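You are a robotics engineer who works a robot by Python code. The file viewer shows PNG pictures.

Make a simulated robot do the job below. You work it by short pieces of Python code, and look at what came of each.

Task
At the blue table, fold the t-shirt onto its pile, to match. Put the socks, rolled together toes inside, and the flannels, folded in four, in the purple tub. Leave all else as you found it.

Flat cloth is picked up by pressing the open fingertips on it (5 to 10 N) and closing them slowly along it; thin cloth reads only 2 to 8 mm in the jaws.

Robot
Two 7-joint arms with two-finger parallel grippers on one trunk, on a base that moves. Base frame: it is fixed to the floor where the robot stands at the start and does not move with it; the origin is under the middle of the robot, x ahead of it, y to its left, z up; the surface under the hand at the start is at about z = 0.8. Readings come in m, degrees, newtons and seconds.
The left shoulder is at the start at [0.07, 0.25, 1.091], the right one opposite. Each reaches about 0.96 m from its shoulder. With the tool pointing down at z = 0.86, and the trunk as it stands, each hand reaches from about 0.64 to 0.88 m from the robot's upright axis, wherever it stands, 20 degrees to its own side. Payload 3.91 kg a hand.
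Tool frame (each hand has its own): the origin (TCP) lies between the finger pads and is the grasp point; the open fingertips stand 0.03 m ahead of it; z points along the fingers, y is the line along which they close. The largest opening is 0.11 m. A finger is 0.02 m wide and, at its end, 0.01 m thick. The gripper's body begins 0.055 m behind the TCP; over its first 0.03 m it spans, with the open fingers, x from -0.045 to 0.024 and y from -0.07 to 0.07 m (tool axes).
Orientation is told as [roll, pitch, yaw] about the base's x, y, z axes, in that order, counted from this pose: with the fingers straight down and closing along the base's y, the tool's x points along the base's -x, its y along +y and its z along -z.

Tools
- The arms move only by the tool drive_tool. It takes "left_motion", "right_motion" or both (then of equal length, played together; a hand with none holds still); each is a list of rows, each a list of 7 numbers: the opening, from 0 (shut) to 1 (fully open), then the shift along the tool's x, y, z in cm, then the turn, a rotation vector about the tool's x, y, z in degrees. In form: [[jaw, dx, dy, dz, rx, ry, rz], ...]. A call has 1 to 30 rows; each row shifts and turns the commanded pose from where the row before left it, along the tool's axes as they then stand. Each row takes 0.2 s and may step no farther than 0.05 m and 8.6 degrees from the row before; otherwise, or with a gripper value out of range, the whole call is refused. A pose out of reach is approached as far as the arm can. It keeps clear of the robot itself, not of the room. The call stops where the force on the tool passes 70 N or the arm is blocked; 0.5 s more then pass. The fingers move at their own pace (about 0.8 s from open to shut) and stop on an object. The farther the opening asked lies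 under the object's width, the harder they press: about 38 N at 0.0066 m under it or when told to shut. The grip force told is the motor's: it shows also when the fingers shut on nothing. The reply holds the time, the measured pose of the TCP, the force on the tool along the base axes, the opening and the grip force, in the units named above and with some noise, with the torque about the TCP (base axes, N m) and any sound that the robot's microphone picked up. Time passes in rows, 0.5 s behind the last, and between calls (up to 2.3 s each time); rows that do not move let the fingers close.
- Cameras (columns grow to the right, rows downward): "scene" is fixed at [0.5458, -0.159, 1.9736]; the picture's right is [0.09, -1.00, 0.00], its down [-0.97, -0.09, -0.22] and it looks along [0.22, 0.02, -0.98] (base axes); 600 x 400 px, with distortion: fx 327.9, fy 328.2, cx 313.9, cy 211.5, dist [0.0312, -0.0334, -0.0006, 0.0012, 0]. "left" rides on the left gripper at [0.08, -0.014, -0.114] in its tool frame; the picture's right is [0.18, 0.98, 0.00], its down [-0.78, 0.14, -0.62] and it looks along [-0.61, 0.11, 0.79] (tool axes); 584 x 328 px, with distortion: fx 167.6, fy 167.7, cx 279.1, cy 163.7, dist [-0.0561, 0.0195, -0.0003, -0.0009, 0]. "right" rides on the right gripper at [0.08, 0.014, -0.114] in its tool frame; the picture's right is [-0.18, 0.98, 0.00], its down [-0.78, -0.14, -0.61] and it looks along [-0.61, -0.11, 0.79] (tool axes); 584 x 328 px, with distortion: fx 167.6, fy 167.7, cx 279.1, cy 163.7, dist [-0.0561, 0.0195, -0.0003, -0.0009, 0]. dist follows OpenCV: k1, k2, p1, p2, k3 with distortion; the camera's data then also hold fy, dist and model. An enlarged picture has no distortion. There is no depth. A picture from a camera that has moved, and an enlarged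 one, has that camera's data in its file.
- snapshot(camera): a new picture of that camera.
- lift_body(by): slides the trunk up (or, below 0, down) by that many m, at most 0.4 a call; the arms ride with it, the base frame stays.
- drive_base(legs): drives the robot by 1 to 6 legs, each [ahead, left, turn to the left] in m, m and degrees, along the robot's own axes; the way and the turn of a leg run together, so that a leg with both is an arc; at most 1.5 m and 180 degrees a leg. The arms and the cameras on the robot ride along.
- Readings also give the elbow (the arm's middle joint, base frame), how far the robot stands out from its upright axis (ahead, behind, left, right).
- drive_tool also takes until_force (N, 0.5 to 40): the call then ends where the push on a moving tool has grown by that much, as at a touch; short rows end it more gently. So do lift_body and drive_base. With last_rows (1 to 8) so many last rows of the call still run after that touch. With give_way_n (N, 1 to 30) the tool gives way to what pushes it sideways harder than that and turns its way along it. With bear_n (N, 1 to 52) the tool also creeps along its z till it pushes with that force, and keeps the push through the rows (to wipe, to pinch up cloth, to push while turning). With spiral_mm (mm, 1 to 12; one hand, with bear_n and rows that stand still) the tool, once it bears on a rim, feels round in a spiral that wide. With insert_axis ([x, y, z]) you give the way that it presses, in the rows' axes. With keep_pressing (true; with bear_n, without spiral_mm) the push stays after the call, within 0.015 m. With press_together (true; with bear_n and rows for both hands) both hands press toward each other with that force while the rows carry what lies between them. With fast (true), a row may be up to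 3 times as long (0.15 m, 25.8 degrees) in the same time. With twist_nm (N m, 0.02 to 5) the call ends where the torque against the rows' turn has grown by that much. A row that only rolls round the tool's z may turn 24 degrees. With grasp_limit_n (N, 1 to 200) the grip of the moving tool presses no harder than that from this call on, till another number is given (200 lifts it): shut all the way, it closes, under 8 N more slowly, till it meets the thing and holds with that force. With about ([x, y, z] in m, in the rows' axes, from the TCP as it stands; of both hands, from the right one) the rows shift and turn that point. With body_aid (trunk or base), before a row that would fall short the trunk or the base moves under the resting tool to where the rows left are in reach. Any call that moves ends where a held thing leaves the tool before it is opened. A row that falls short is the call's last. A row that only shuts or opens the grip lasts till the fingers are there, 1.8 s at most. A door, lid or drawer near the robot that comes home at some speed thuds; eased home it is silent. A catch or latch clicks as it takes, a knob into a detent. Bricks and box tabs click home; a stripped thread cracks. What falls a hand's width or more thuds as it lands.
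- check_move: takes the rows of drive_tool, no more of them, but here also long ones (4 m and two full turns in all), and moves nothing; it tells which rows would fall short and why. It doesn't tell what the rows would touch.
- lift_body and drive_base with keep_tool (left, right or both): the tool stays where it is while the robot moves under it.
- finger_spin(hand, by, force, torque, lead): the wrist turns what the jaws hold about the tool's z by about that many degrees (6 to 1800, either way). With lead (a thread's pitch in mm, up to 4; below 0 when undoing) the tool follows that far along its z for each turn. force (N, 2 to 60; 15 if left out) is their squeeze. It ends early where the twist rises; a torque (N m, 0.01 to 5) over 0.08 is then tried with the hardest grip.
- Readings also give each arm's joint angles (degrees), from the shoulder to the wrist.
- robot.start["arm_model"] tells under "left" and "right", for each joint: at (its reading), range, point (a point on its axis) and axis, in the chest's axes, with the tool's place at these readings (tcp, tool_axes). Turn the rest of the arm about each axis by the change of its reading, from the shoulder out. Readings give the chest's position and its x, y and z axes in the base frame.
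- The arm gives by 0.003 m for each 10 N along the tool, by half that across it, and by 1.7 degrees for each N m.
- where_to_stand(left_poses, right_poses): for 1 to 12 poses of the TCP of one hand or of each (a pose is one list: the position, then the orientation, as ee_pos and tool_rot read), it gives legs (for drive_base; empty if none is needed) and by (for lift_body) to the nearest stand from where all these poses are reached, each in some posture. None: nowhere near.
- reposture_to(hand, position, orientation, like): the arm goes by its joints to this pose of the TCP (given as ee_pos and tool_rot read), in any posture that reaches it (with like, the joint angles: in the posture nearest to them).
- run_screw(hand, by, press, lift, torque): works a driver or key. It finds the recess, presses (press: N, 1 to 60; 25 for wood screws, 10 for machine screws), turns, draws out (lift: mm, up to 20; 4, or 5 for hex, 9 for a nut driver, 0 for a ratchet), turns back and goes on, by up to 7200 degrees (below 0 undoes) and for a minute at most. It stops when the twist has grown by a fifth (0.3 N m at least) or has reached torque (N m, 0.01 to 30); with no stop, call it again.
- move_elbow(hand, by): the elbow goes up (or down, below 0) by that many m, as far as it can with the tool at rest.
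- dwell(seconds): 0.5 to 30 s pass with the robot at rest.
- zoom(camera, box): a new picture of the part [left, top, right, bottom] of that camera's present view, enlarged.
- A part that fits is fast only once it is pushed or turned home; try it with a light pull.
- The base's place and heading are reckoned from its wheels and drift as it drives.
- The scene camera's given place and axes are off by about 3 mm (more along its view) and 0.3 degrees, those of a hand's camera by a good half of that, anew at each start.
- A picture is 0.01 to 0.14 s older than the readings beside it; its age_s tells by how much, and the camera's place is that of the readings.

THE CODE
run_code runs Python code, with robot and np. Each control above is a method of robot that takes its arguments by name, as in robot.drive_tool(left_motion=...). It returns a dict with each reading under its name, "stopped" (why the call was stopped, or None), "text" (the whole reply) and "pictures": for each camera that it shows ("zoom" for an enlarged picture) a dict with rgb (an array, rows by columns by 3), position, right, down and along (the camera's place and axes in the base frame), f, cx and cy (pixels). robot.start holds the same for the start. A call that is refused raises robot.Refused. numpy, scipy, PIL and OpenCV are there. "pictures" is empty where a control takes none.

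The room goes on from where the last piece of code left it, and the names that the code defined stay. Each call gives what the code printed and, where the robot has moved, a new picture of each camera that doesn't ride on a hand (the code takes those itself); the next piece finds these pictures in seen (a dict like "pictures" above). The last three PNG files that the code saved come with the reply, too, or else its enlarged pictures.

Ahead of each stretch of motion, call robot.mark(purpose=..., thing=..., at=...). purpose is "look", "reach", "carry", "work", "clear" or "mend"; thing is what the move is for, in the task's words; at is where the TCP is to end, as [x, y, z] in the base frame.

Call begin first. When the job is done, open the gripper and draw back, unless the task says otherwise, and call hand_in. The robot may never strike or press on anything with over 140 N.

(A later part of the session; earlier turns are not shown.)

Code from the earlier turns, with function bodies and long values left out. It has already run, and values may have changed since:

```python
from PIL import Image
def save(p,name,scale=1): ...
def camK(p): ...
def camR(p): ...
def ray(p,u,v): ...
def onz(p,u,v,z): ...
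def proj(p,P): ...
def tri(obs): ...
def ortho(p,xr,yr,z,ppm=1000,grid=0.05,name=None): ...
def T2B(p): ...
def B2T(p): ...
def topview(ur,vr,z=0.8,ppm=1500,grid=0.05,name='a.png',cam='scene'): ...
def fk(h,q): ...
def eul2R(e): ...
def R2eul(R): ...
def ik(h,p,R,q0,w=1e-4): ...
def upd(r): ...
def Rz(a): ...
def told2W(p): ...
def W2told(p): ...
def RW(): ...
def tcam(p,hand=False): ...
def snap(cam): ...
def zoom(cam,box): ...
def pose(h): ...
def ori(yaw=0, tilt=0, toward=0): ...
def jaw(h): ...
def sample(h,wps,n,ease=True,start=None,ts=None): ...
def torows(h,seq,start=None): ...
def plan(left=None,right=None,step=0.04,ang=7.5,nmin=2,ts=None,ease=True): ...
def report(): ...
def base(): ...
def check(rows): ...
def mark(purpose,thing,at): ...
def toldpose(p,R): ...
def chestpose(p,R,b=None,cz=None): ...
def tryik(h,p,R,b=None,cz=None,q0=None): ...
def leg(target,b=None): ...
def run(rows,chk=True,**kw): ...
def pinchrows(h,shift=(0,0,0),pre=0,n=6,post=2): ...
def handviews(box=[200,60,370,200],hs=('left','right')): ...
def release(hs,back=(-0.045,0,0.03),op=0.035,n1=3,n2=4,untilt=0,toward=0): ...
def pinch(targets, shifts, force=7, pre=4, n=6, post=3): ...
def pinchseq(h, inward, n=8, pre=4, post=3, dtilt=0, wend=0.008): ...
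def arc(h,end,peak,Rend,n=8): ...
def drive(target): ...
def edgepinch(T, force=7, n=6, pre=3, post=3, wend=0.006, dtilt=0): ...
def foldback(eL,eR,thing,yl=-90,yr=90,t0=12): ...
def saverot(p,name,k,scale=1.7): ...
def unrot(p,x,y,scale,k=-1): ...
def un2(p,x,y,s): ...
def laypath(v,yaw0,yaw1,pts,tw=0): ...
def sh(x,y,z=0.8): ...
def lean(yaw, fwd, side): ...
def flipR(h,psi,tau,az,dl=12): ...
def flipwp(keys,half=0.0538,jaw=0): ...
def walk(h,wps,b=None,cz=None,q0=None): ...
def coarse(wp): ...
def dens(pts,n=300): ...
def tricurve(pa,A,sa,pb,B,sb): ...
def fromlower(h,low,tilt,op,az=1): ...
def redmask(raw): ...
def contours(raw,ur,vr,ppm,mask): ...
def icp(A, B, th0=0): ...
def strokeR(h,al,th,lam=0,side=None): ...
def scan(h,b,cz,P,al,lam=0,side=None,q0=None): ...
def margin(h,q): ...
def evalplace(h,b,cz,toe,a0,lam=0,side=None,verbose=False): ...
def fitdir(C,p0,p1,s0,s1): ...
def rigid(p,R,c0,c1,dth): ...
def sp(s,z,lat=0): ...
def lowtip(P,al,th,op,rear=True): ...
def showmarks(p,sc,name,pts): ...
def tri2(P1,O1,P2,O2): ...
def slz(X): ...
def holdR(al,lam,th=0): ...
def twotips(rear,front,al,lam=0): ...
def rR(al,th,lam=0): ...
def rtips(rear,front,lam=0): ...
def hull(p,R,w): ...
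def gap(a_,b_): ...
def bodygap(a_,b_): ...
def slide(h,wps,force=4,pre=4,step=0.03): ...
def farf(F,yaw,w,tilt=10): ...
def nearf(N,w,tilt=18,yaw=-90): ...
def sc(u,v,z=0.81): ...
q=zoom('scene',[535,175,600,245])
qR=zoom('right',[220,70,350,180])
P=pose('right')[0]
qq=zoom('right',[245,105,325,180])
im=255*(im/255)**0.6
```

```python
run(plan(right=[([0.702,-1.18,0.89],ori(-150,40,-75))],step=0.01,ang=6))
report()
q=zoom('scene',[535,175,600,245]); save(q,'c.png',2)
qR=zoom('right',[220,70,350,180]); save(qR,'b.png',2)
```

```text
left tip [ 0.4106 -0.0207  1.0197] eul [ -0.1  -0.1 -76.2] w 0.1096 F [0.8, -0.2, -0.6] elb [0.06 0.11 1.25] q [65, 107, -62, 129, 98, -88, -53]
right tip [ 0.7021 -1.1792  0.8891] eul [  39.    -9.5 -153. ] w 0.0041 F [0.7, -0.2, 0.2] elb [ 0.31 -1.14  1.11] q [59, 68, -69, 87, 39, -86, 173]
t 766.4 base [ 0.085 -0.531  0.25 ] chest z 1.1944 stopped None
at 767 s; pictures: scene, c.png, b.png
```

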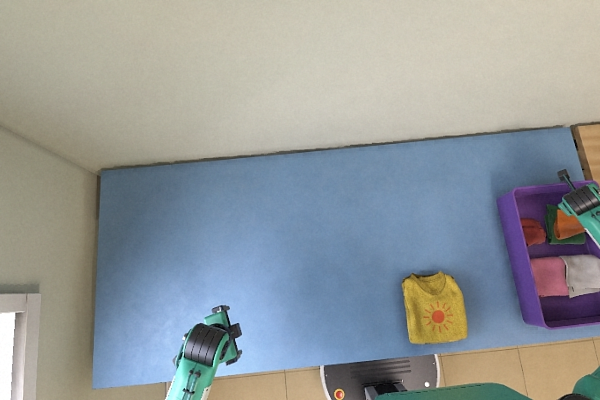

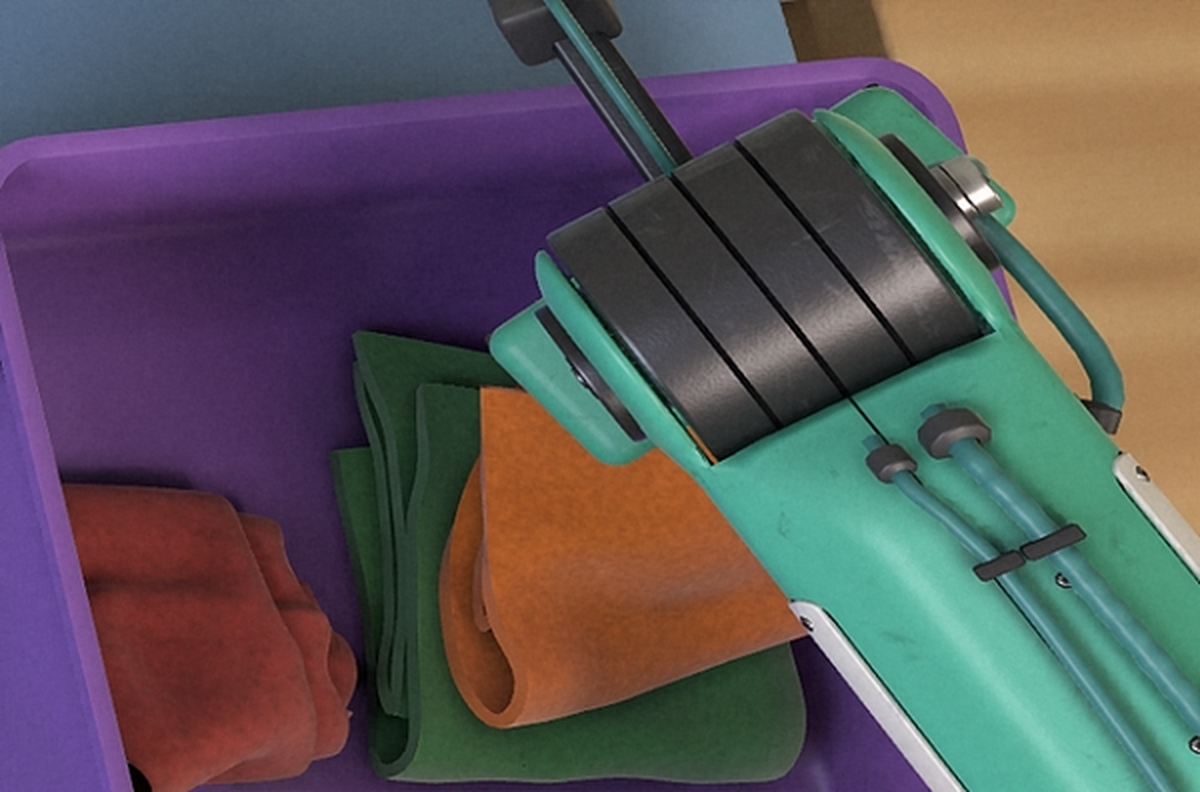

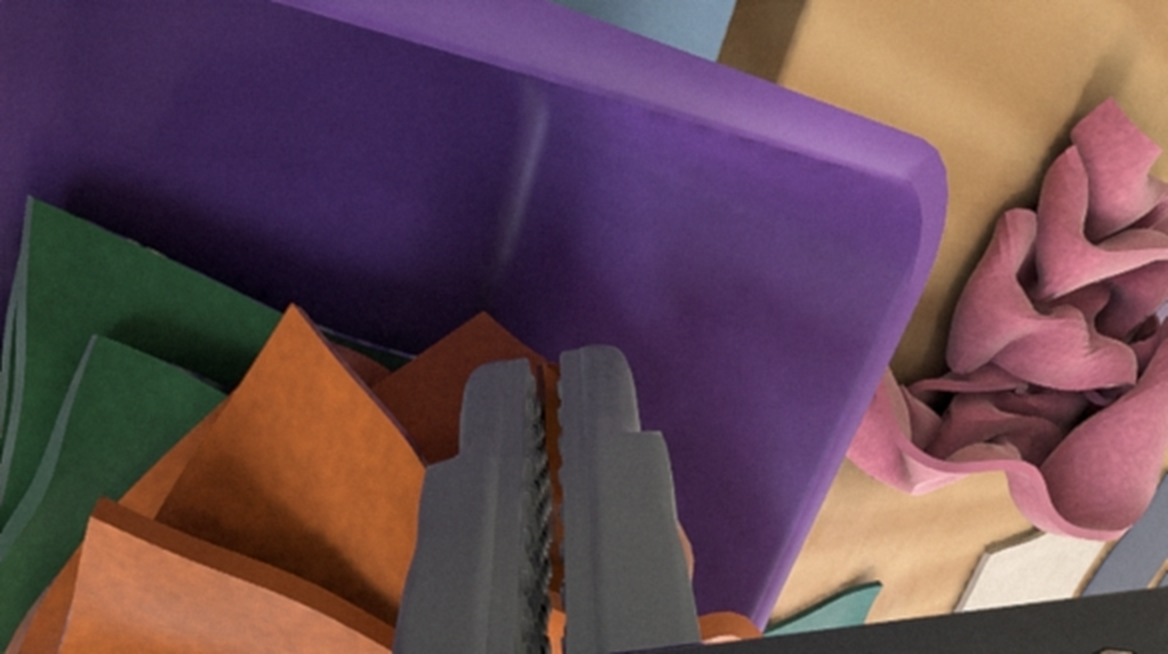

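```python
wr=[([0.716,-1.163,0.862],ori(-152,33,-78)),([0.719,-1.16,0.858],ori(-160,12,-80)),([0.72,-1.168,0.857],ori(-165,-12,-85)),([0.718,-1.18,0.84],ori(-165,-5,-85))]
walk('right',wr)
for s in sample('right',wr,16):
    H=hull(s[0],s[1],0.005); out=((H[:,0]>0.748)&(H[:,0]<0.766))|((H[:,1]<-1.229)&(H[:,1]>-1.247))
    print(s[0].round(3),H[out,2].min().round(3) if out.any() else None)
```

```text
right [ 0.716 -1.163  0.862] err 0.0 q [56, 62, -63, 80, 43, -87, 170] el [ 0.33 -1.12  1.09] wr [ 0.69 -1.05  1.05] camz 0.971
right [ 0.719 -1.16   0.858] err 0.0 q [56, 60, -55, 69, 61, -87, 164] el [ 0.34 -1.12  1.09] wr [ 0.71 -1.11  1.07] camz 0.996
right [ 0.72  -1.168  0.857] err 0.0 q [59, 55, -47, 46, 77, -94, 150] el [ 0.37 -1.1   1.08] wr [ 0.72 -1.21  1.07] camz 1.001
right [ 0.718 -1.18   0.84 ] err 0.0 q [57, 56, -49, 50, 73, -90, 153] el [ 0.36 -1.1   1.08] wr [ 0.72 -1.2   1.06] camz 0.985
[ 0.707 -1.173  0.879] 0.944
[ 0.713 -1.166  0.867] 0.939
[ 0.716 -1.163  0.862] 0.942
[ 0.717 -1.162  0.86 ] 0.949
[ 0.718 -1.161  0.859] 0.949
[ 0.718 -1.16   0.859] 0.949
[ 0.719 -1.16   0.858] 0.949
[ 0.719 -1.16   0.858] 0.946
[ 0.719 -1.16   0.858] 0.945
[ 0.72  -1.162  0.858] 0.943
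[ 0.72  -1.163  0.858] 0.939
[ 0.72  -1.165  0.857] 0.933
[ 0.72  -1.167  0.857] 0.928
[ 0.72  -1.17   0.855] 0.927
[ 0.719 -1.175  0.847] 0.923
[ 0.718 -1.18   0.84 ] 0.919
at 767 s; pictures: none, as the robot has not moved
```

```python
run(plan(right=[([0.716,-1.163,0.862],ori(-150,33,-78)),([0.719,-1.158,0.858],ori(-157,10,-80))],step=0.01,ang=5))
report()
q=zoom('scene',[535,175,600,245]); save(q,'c.png',2)
qR=zoom('right',[220,70,350,180]); save(qR,'b.png',2)
```

```text
left tip [ 0.4105 -0.0207  1.0197] eul [ -0.1  -0.1 -76.2] w 0.1096 F [0.8, 0.2, -0.5] elb [0.06 0.11 1.25] q [65, 107, -62, 129, 98, -88, -53]
right tip [ 0.7192 -1.1582  0.859 ] eul [   9.8   -2.  -157.4] w 0.0038 F [0.3, 0.2, -0.4] elb [ 0.34 -1.12  1.1 ] q [59, 62, -59, 68, 66, -86, 161]
t 769.7 base [ 0.085 -0.531  0.25 ] chest z 1.1943 stopped None
at 770 s; pictures: scene, c.png, b.png
```

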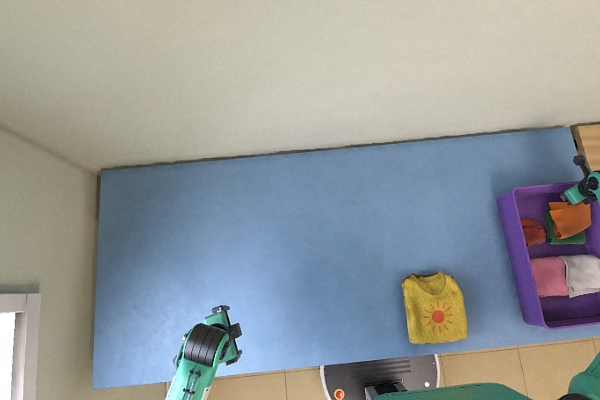

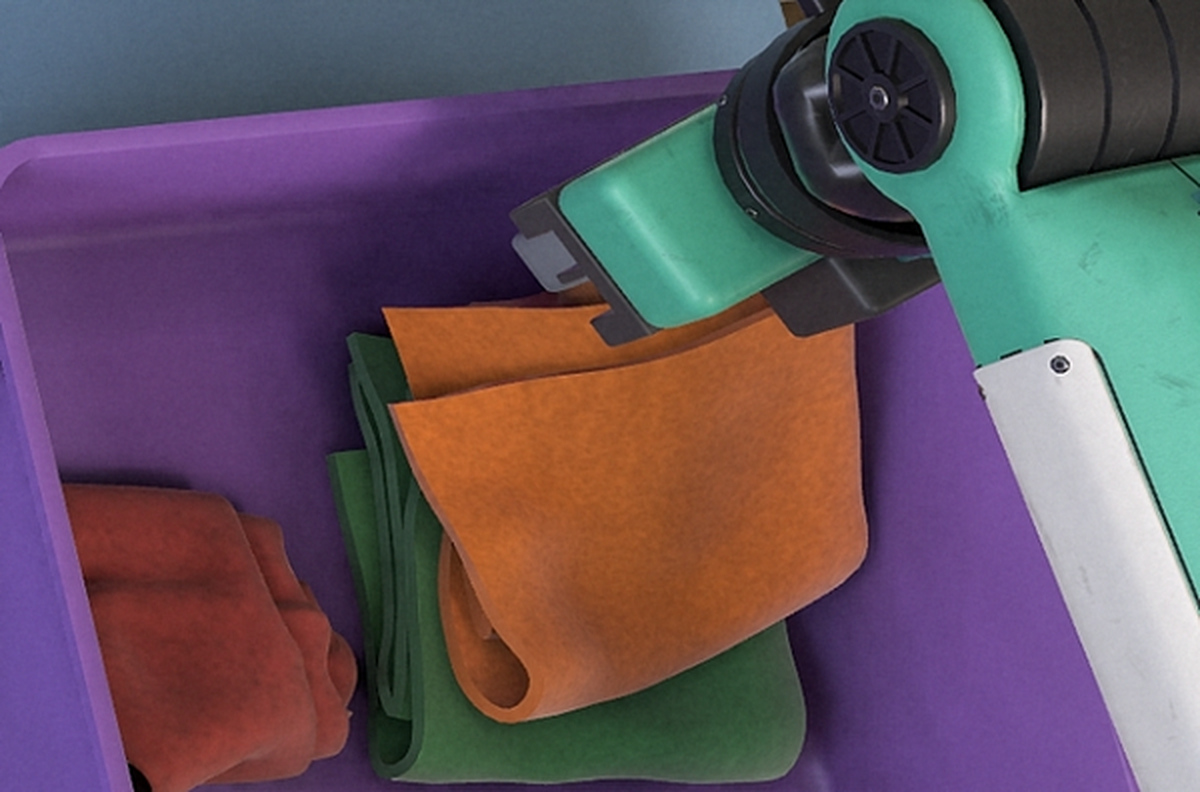

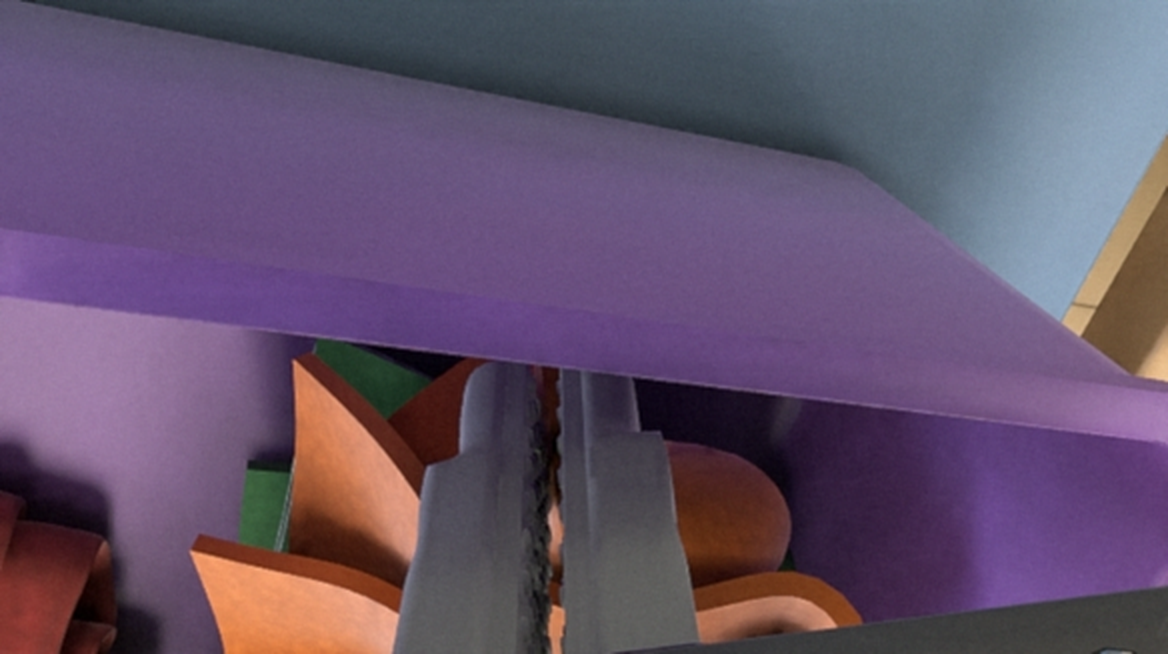

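```python
wr=[([0.721,-1.16,0.853],ori(-162,-10,-85)),([0.722,-1.165,0.834],ori(-163,0,-85))]
for s in sample('right',wr,6):
    H=hull(s[0],s[1],0.035); out=((H[:,0]>0.749)&(H[:,0]<0.766))|((H[:,1]<-1.23)&(H[:,1]>-1.247))
    print(s[0].round(3),H[out,2].min().round(3) if out.any() else None)
run(plan(right=wr,step=0.008,ang=5))
report()
q=zoom('scene',[535,175,600,245]); save(q,'a.png',1.5)
mark('clear','orange flannel',(0.715,-1.165,0.905))
p,R=pose('right'); j=0.032/0.11
seq=[(p,R,j*0.5),(p+[0,0,0.001],R,j),(p+[0.002,0,0.004],R,j),(p+[0.005,0,0.018],R,j),(p+[0.005,0,0.036],R,j),(p+[0.002,0,0.056],R,j),(p+[-0.004,0,0.072],R,j)]
run({'right':torows('right',seq)})
report()
q=zoom('scene',[535,175,600,245]); save(q,'c.png',2)
qR=zoom('right',[220,70,350,180]); save(qR,'b.png',2)
```

```text
[ 0.72  -1.158  0.859] 0.946
[ 0.72  -1.159  0.858] 0.943
[ 0.721 -1.159  0.856] 0.934
[ 0.721 -1.16   0.852] 0.925
[ 0.722 -1.163  0.843] 0.923
[ 0.722 -1.165  0.834] 0.919
left tip [ 0.4104 -0.0208  1.0198] eul [ -0.1  -0.1 -76.2] w 0.1096 F [0.5, 0.1, -0.1] elb [0.06 0.11 1.25] q [65, 107, -62, 129, 98, -88, -53]
right tip [ 0.7219 -1.1648  0.8341] eul [  -0.2    0.  -162.8] w 0.0035 F [-0.2, 0.3, 0.0] elb [ 0.35 -1.11  1.09] q [59, 59, -58, 57, 75, -86, 157]
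t 771.9 base [ 0.085 -0.531  0.25 ] chest z 1.194 stopped None
left tip [ 0.4103 -0.0208  1.0198] eul [ -0.1  -0.1 -76.2] w 0.1096 F [0.5, -0.3, 0.2] elb [0.06 0.11 1.25] q [65, 107, -62, 129, 98, -89, -53]
right tip [ 0.7182 -1.165   0.9065] eul [   0.2   -0.2 -163. ] w 0.0316 F [-0.1, 0.3, -0.2] elb [ 0.35 -1.12  1.11] q [64, 61, -56, 61, 74, -93, 159]
t 774.0 base [ 0.085 -0.531  0.25 ] chest z 1.194 stopped None
at 774 s; pictures: scene, a.png, c.png, b.png
```

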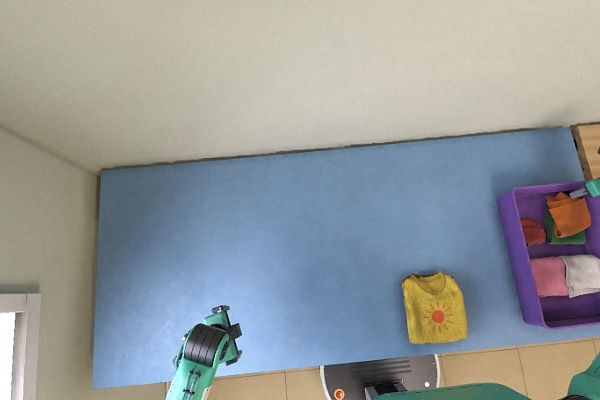

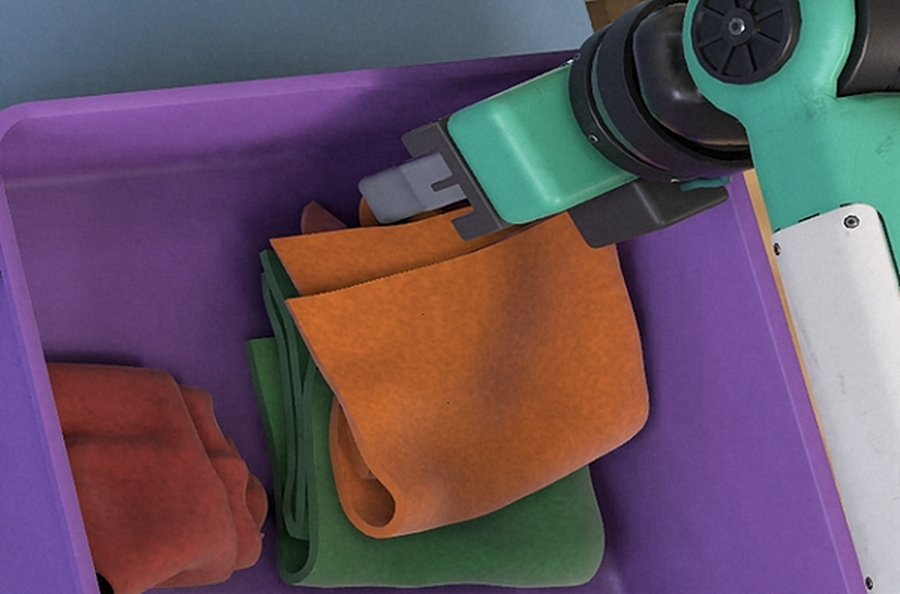

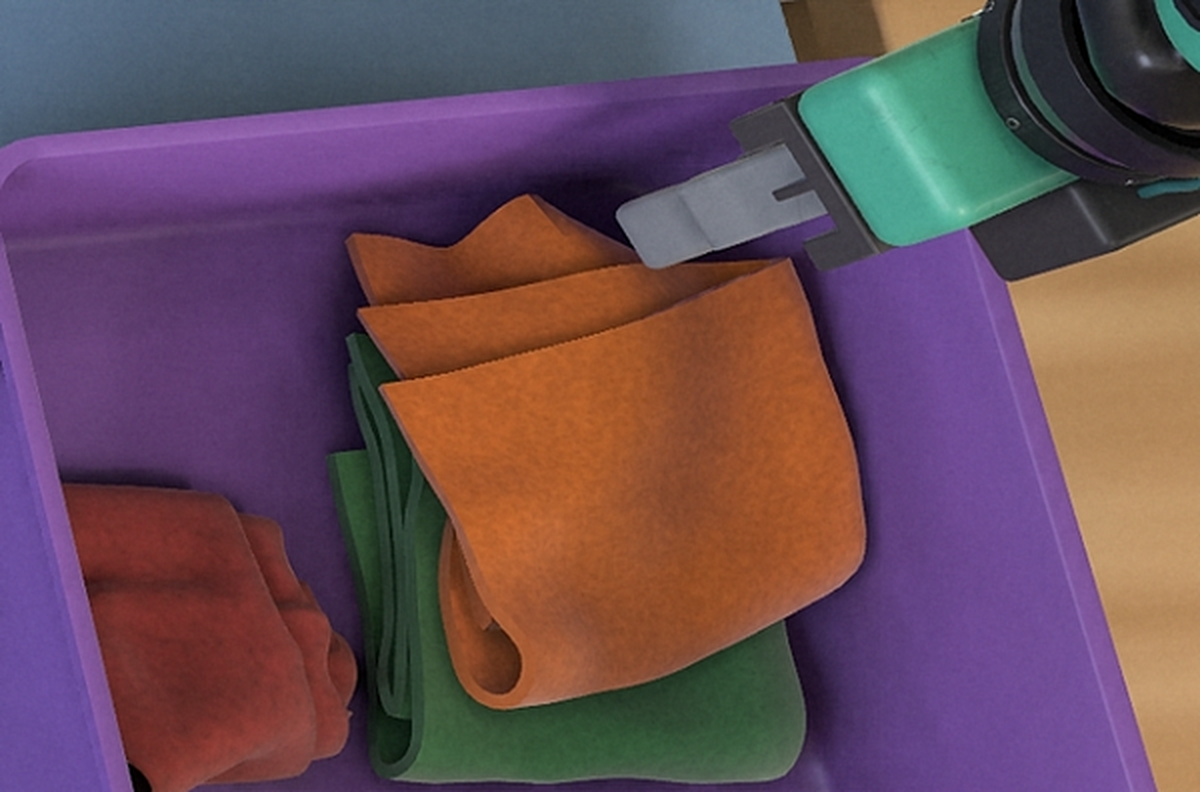

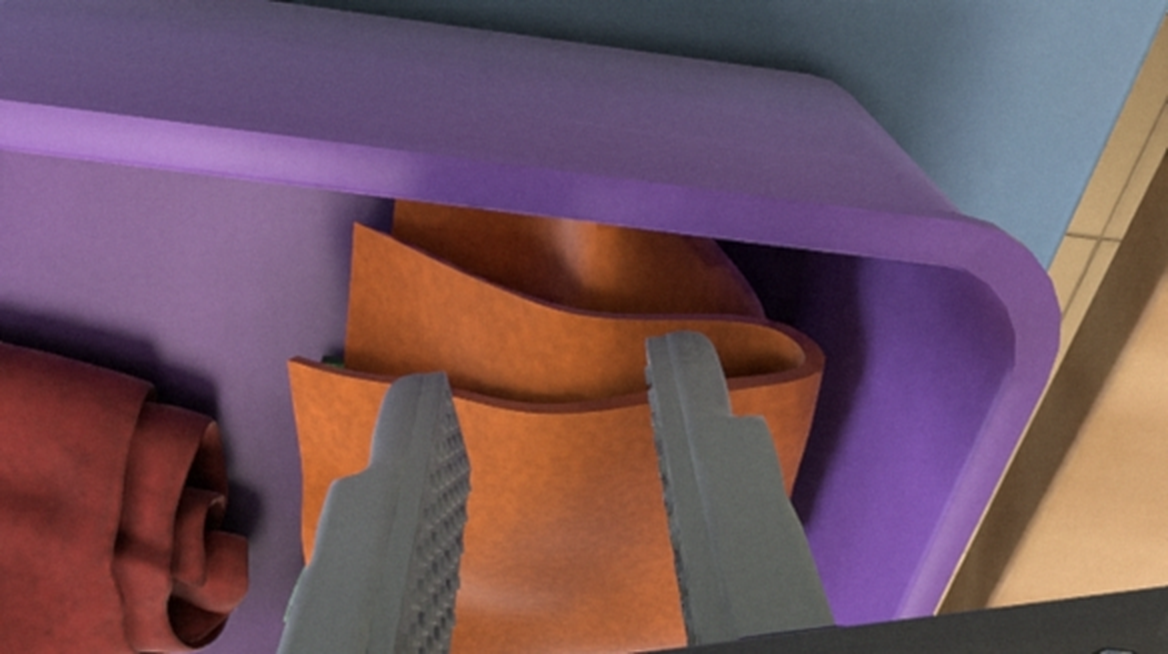

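```python
qS,_=topview((0.52,0.78),(-1.30,-1.04),z=0.84,ppm=3400,grid=0.02,name='c.png')
q=zoom('scene',[535,175,600,245]); 
q0=snap('right'); save(q0,'a.png',2)
qR=zoom('right',[200,90,350,200]); save(qR,'b.png',2)
```

```text
at 774 s; pictures: c.png, a.png, b.png
```

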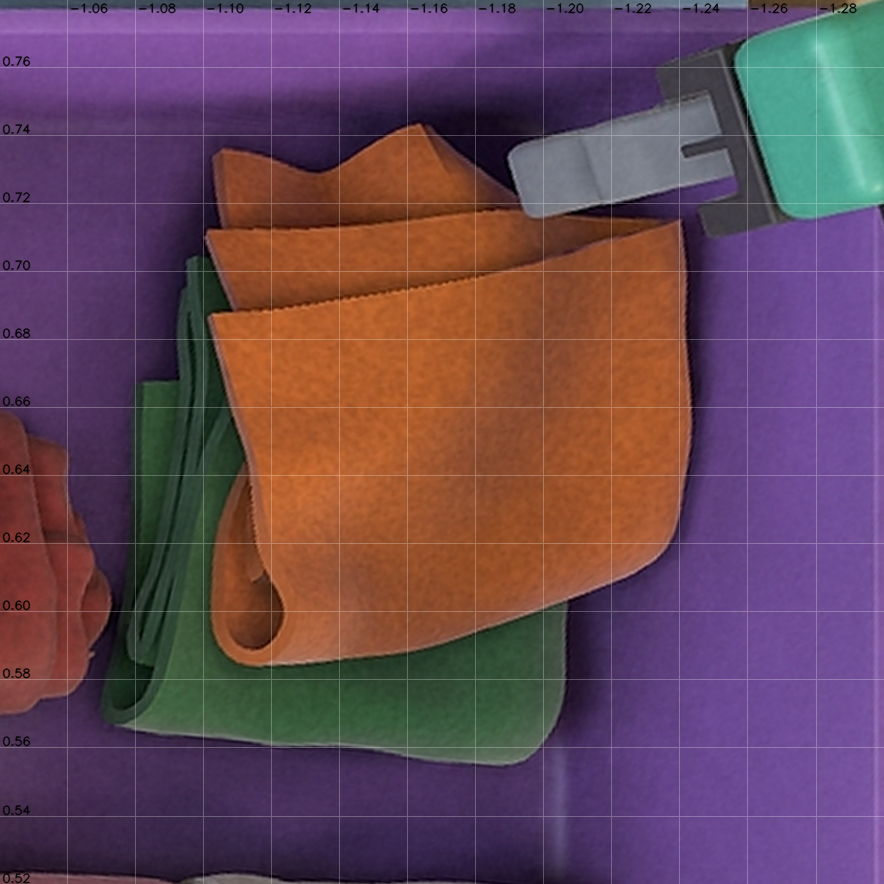

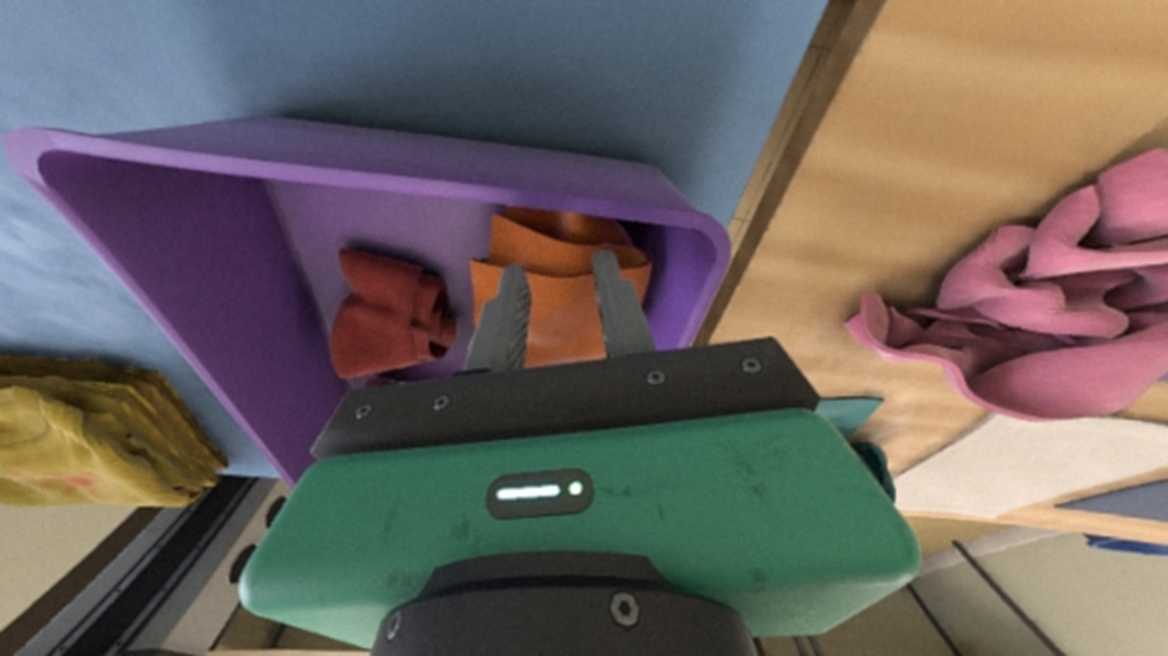

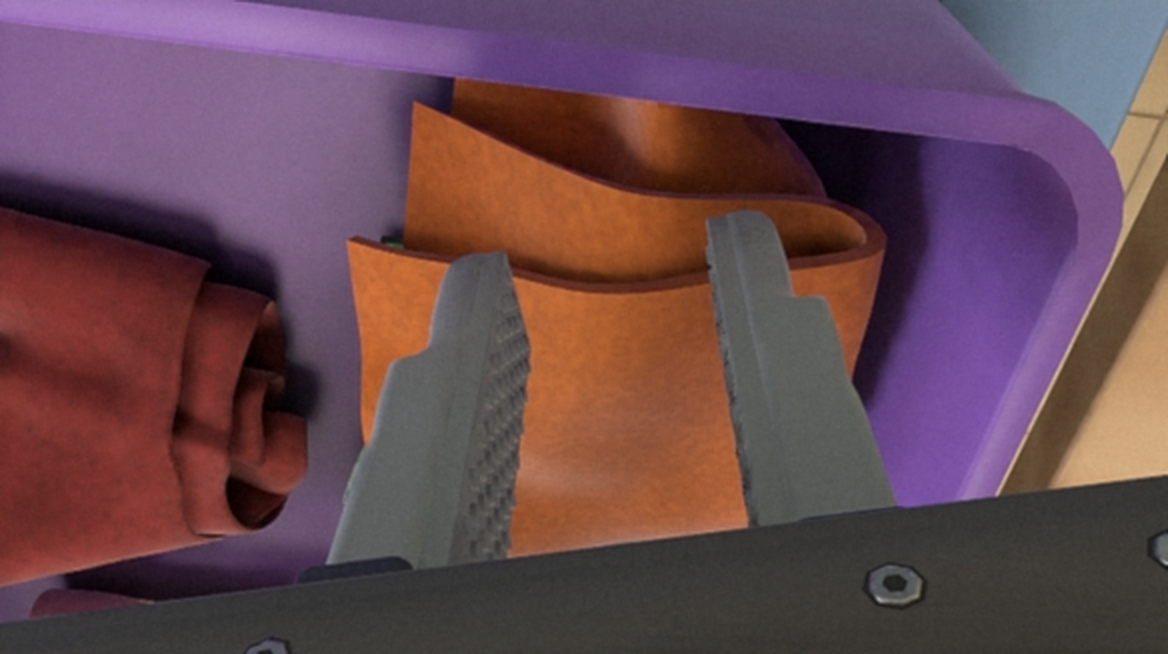

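```python
j=0.068/0.11
wr=[([0.66,-1.166,0.905],ori(-118),j),([0.612,-1.167,0.868],ori(-80),j)]
walk('right',wr)
mark('mend','orange flannel',(0.612,-1.167,0.827))
run(plan(right=wr,step=0.03,ang=8))
report()
qR=zoom('right',[190,50,370,200]); save(qR,'b.png',2)
qS,_=topview((0.52,0.78),(-1.30,-1.04),z=0.84,ppm=3400,grid=0.02,name='c.png')
```

```text
right [ 0.66  -1.166  0.905] err 0.0 q [58, 71, -57, 74, 80, -90, 119] el [ 0.29 -1.15  1.13] wr [ 0.66 -1.17  1.13] camz 1.049
right [ 0.612 -1.167  0.868] err 0.0 q [52, 78, -60, 82, 83, -82, 83] el [ 0.24 -1.17  1.14] wr [ 0.61 -1.17  1.09] camz 1.012
left tip [ 0.4104 -0.0209  1.0198] eul [ -0.1  -0.1 -76.2] w 0.1096 F [0.8, -0.2, -0.4] elb [0.06 0.11 1.25] q [65, 107, -62, 129, 98, -88, -53]
right tip [ 0.6116 -1.167   0.8681] eul [ -0.2   0.2 -80. ] w 0.0687 F [0.1, 0.5, -0.5] elb [ 0.24 -1.17  1.14] q [50, 78, -58, 82, 84, -83, 83]
t 777.1 base [ 0.085 -0.531  0.25 ] chest z 1.1948 stopped None
at 777 s; pictures: scene, b.png, c.png
```

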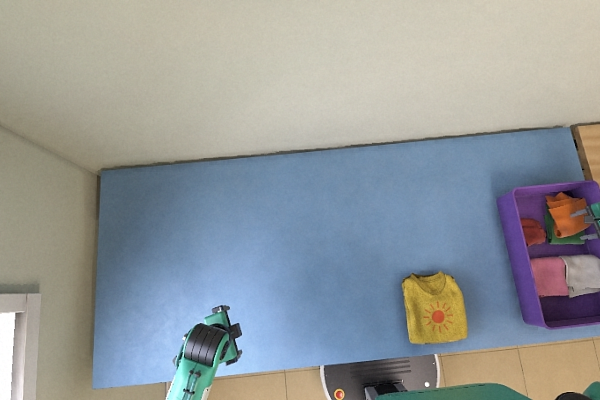

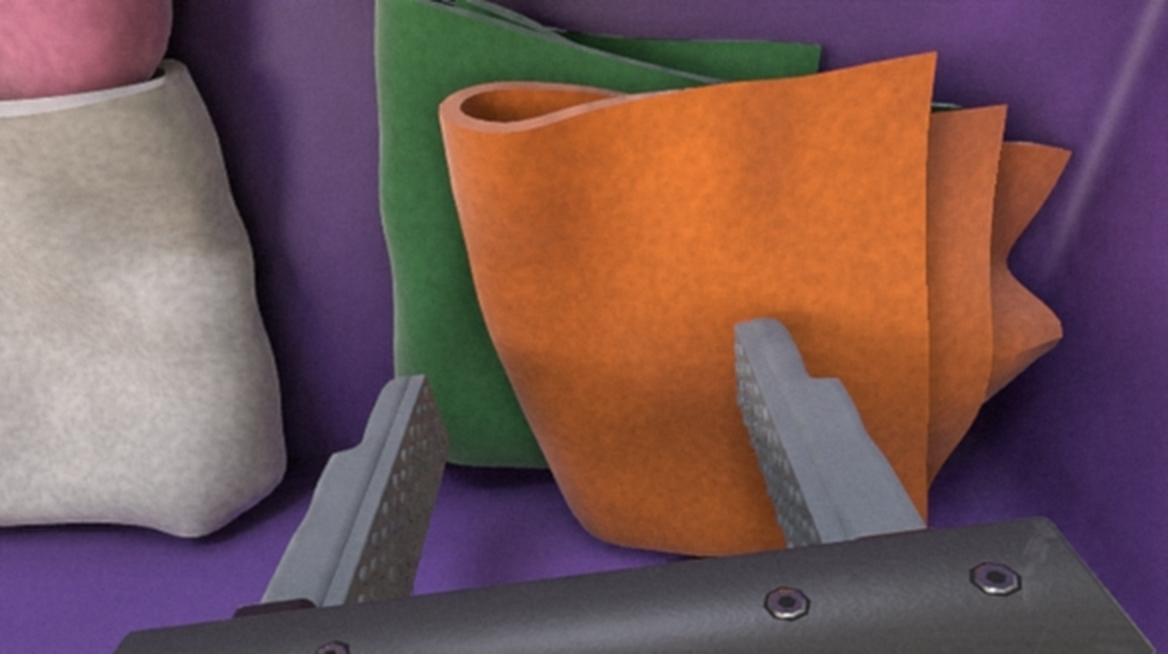

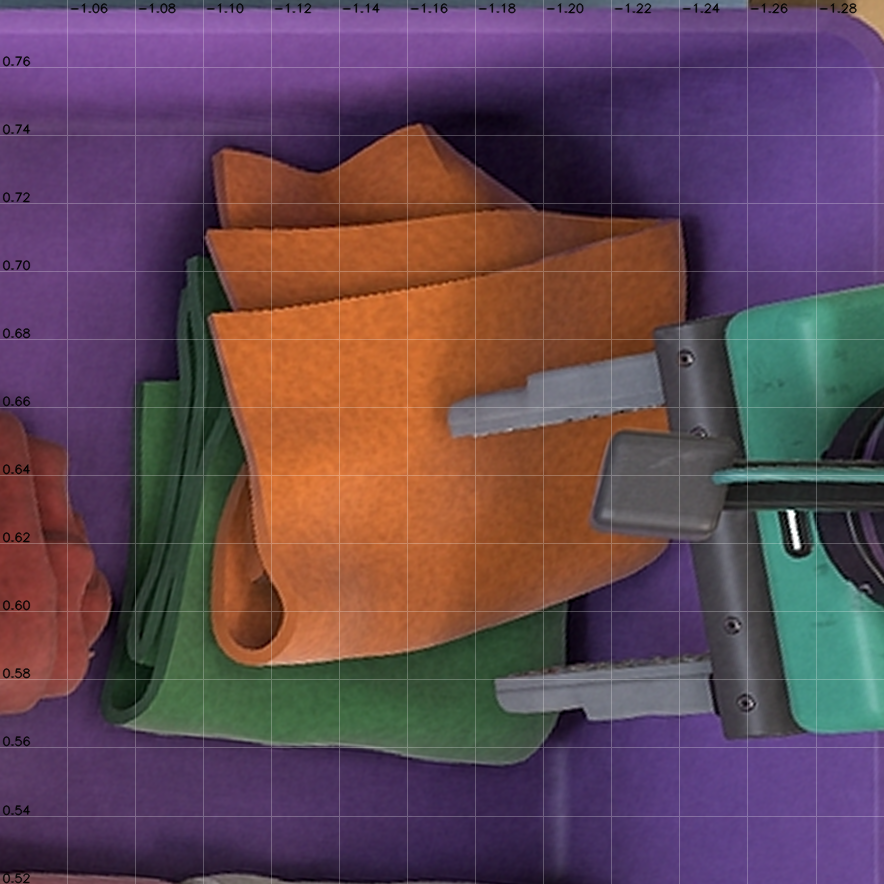

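```python
edgepinch({'right':([0.61,-1.163,0.831],10)},force=2,n=10,pre=3,post=2,wend=0.009)
report()
qR=zoom('right',[190,50,370,200]); save(qR,'b.png',2)
qS,_=topview((0.52,0.78),(-1.30,-1.04),z=0.84,ppm=3400,grid=0.02,name='c.png')
```

```text
left tip [ 0.4103 -0.0205  1.0196] eul [ -0.1  -0.1 -76.2] w 0.1096 F [0.9, -0.1, -0.2] elb [0.06 0.11 1.25] q [65, 107, -62, 129, 98, -88, -53]
right tip [ 0.6396 -1.1582  0.8383] eul [  0.    0.2 -80.3] w 0.009 F [-1.9, 0.0, 3.0] elb [ 0.27 -1.15  1.12] q [50, 72, -58, 77, 81, -82, 82]
t 781.8 base [ 0.085 -0.531  0.25 ] chest z 1.1948 stopped None
at 782 s; pictures: scene, b.png, c.png
```

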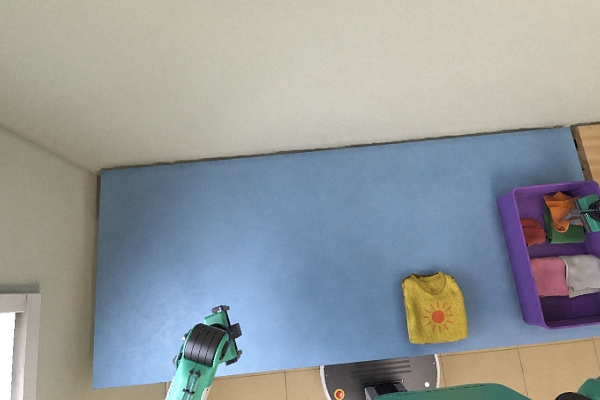

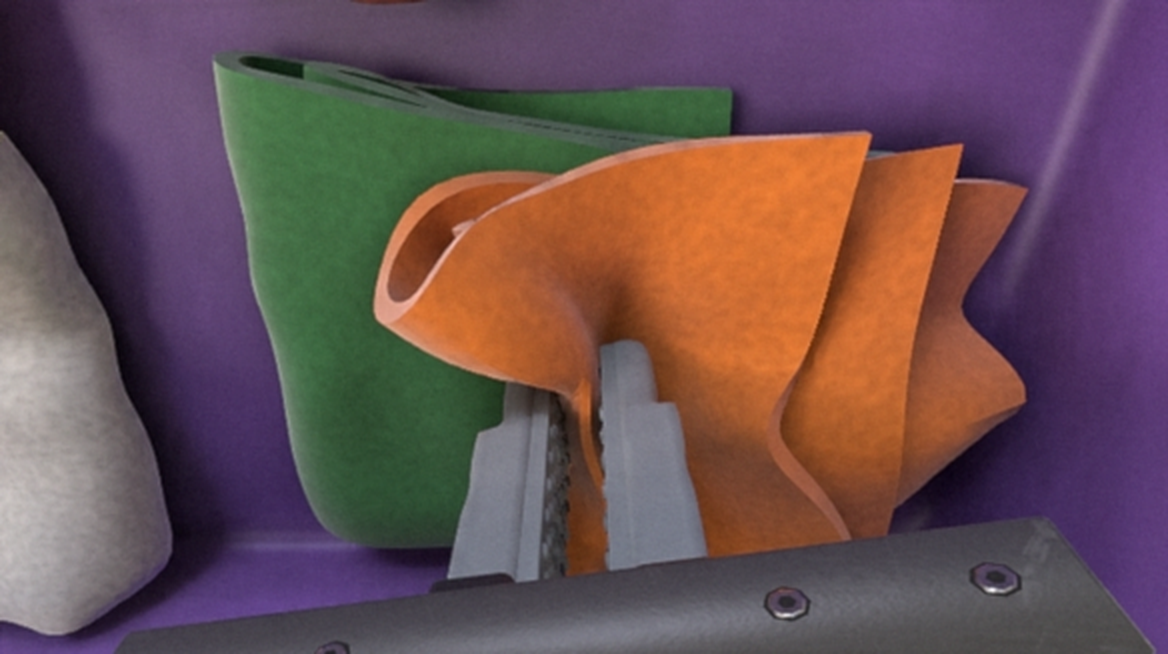

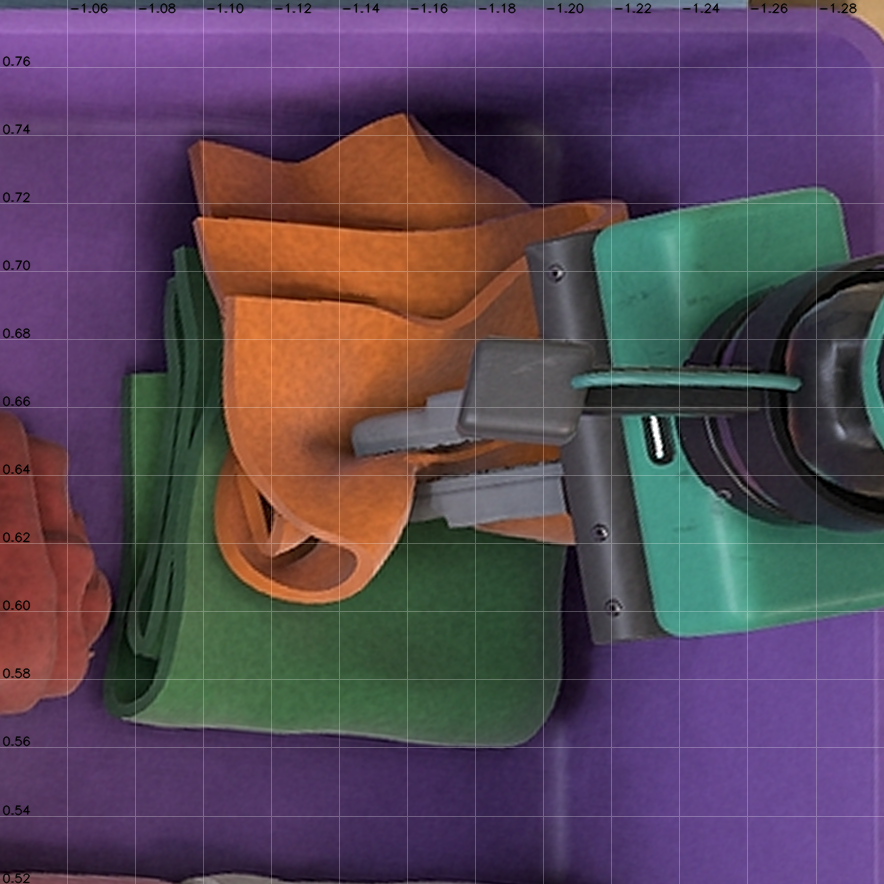

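```python
run(plan(right=[([0.65,-1.157,0.89],ori(-84)),([0.665,-1.15,0.97],ori(-90))],step=0.02))
report()
q0=zoom('right',[200,50,360,200]); save(q0,'a.png',2)
qZ=zoom('scene',[535,175,600,245]); save(qZ,'c.png',2)
```

```text
left tip [ 0.4105 -0.0208  1.0197] eul [ -0.1  -0.1 -76.2] w 0.1096 F [1.0, -0.2, -0.1] elb [0.06 0.11 1.25] q [65, 107, -62, 129, 98, -88, -53]
right tip [ 0.6647 -1.1491  0.9704] eul [ -0.   -0.1 -89.6] w 0.0087 F [-0.2, 0.3, -0.6] elb [ 0.3  -1.15  1.14] q [62, 71, -52, 77, 79, -99, 93]
t 784.1 base [ 0.085 -0.531  0.25 ] chest z 1.1948 stopped None
at 785 s; pictures: scene, a.png, c.png
```

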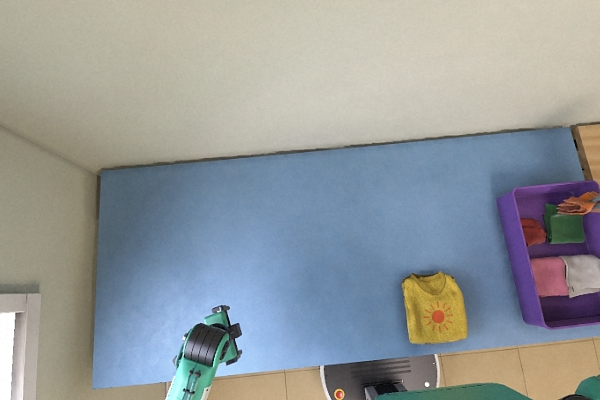

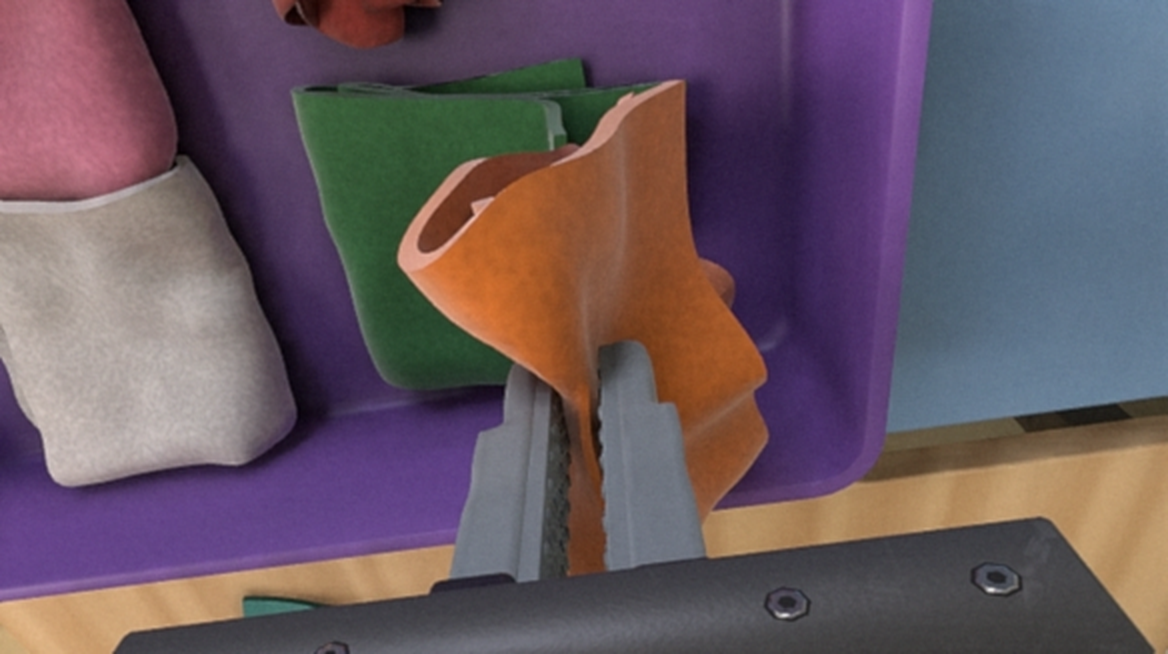

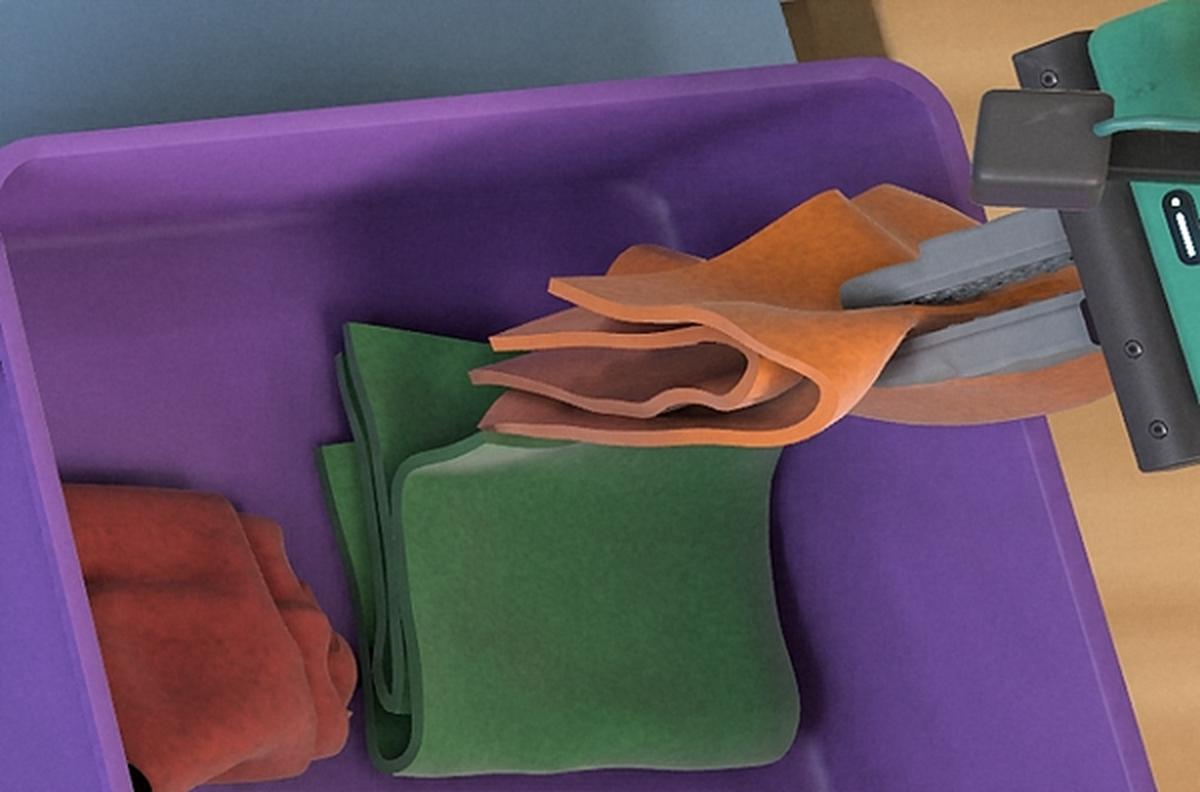

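```python
q1=zoom('scene',[548,198,580,222]); save(q1,'a.png',2)
q2=zoom('right',[250,55,320,110]); save(q2,'b.png',2)
P=pose('right')[0]
for lab,a,b in [('D top outer',(549,285),(686,82)),('C top inner',(490,343),(628,97)),('A bottom outer',(478,428),(577,146)),('top fold corner',(888,184),(767,437)),('bottom right',(640,245),(733,280))]:
    X,e=tri([(qZ,a[0]/2,a[1]/2),(q0,b[0]/2,b[1]/2)]); print(lab,X.round(4),np.round(e,4),np.linalg.norm(X-P).round(3))
```

```text
D top outer [ 0.6998 -1.1013  0.9172] [0.0003 0.0003] 0.08
C top inner [ 0.6886 -1.1074  0.882 ] [0.0014 0.0014] 0.101
A bottom outer [ 0.6696 -1.1253  0.8452] [0.0004 0.0004] 0.128
top fold corner [ 0.7181 -1.2043  0.9215] [0.0009 0.0009] 0.091
bottom right [ 0.7179 -1.1739  0.8652] [0.0007 0.0007] 0.12
at 785 s; pictures: a.png, b.png
```

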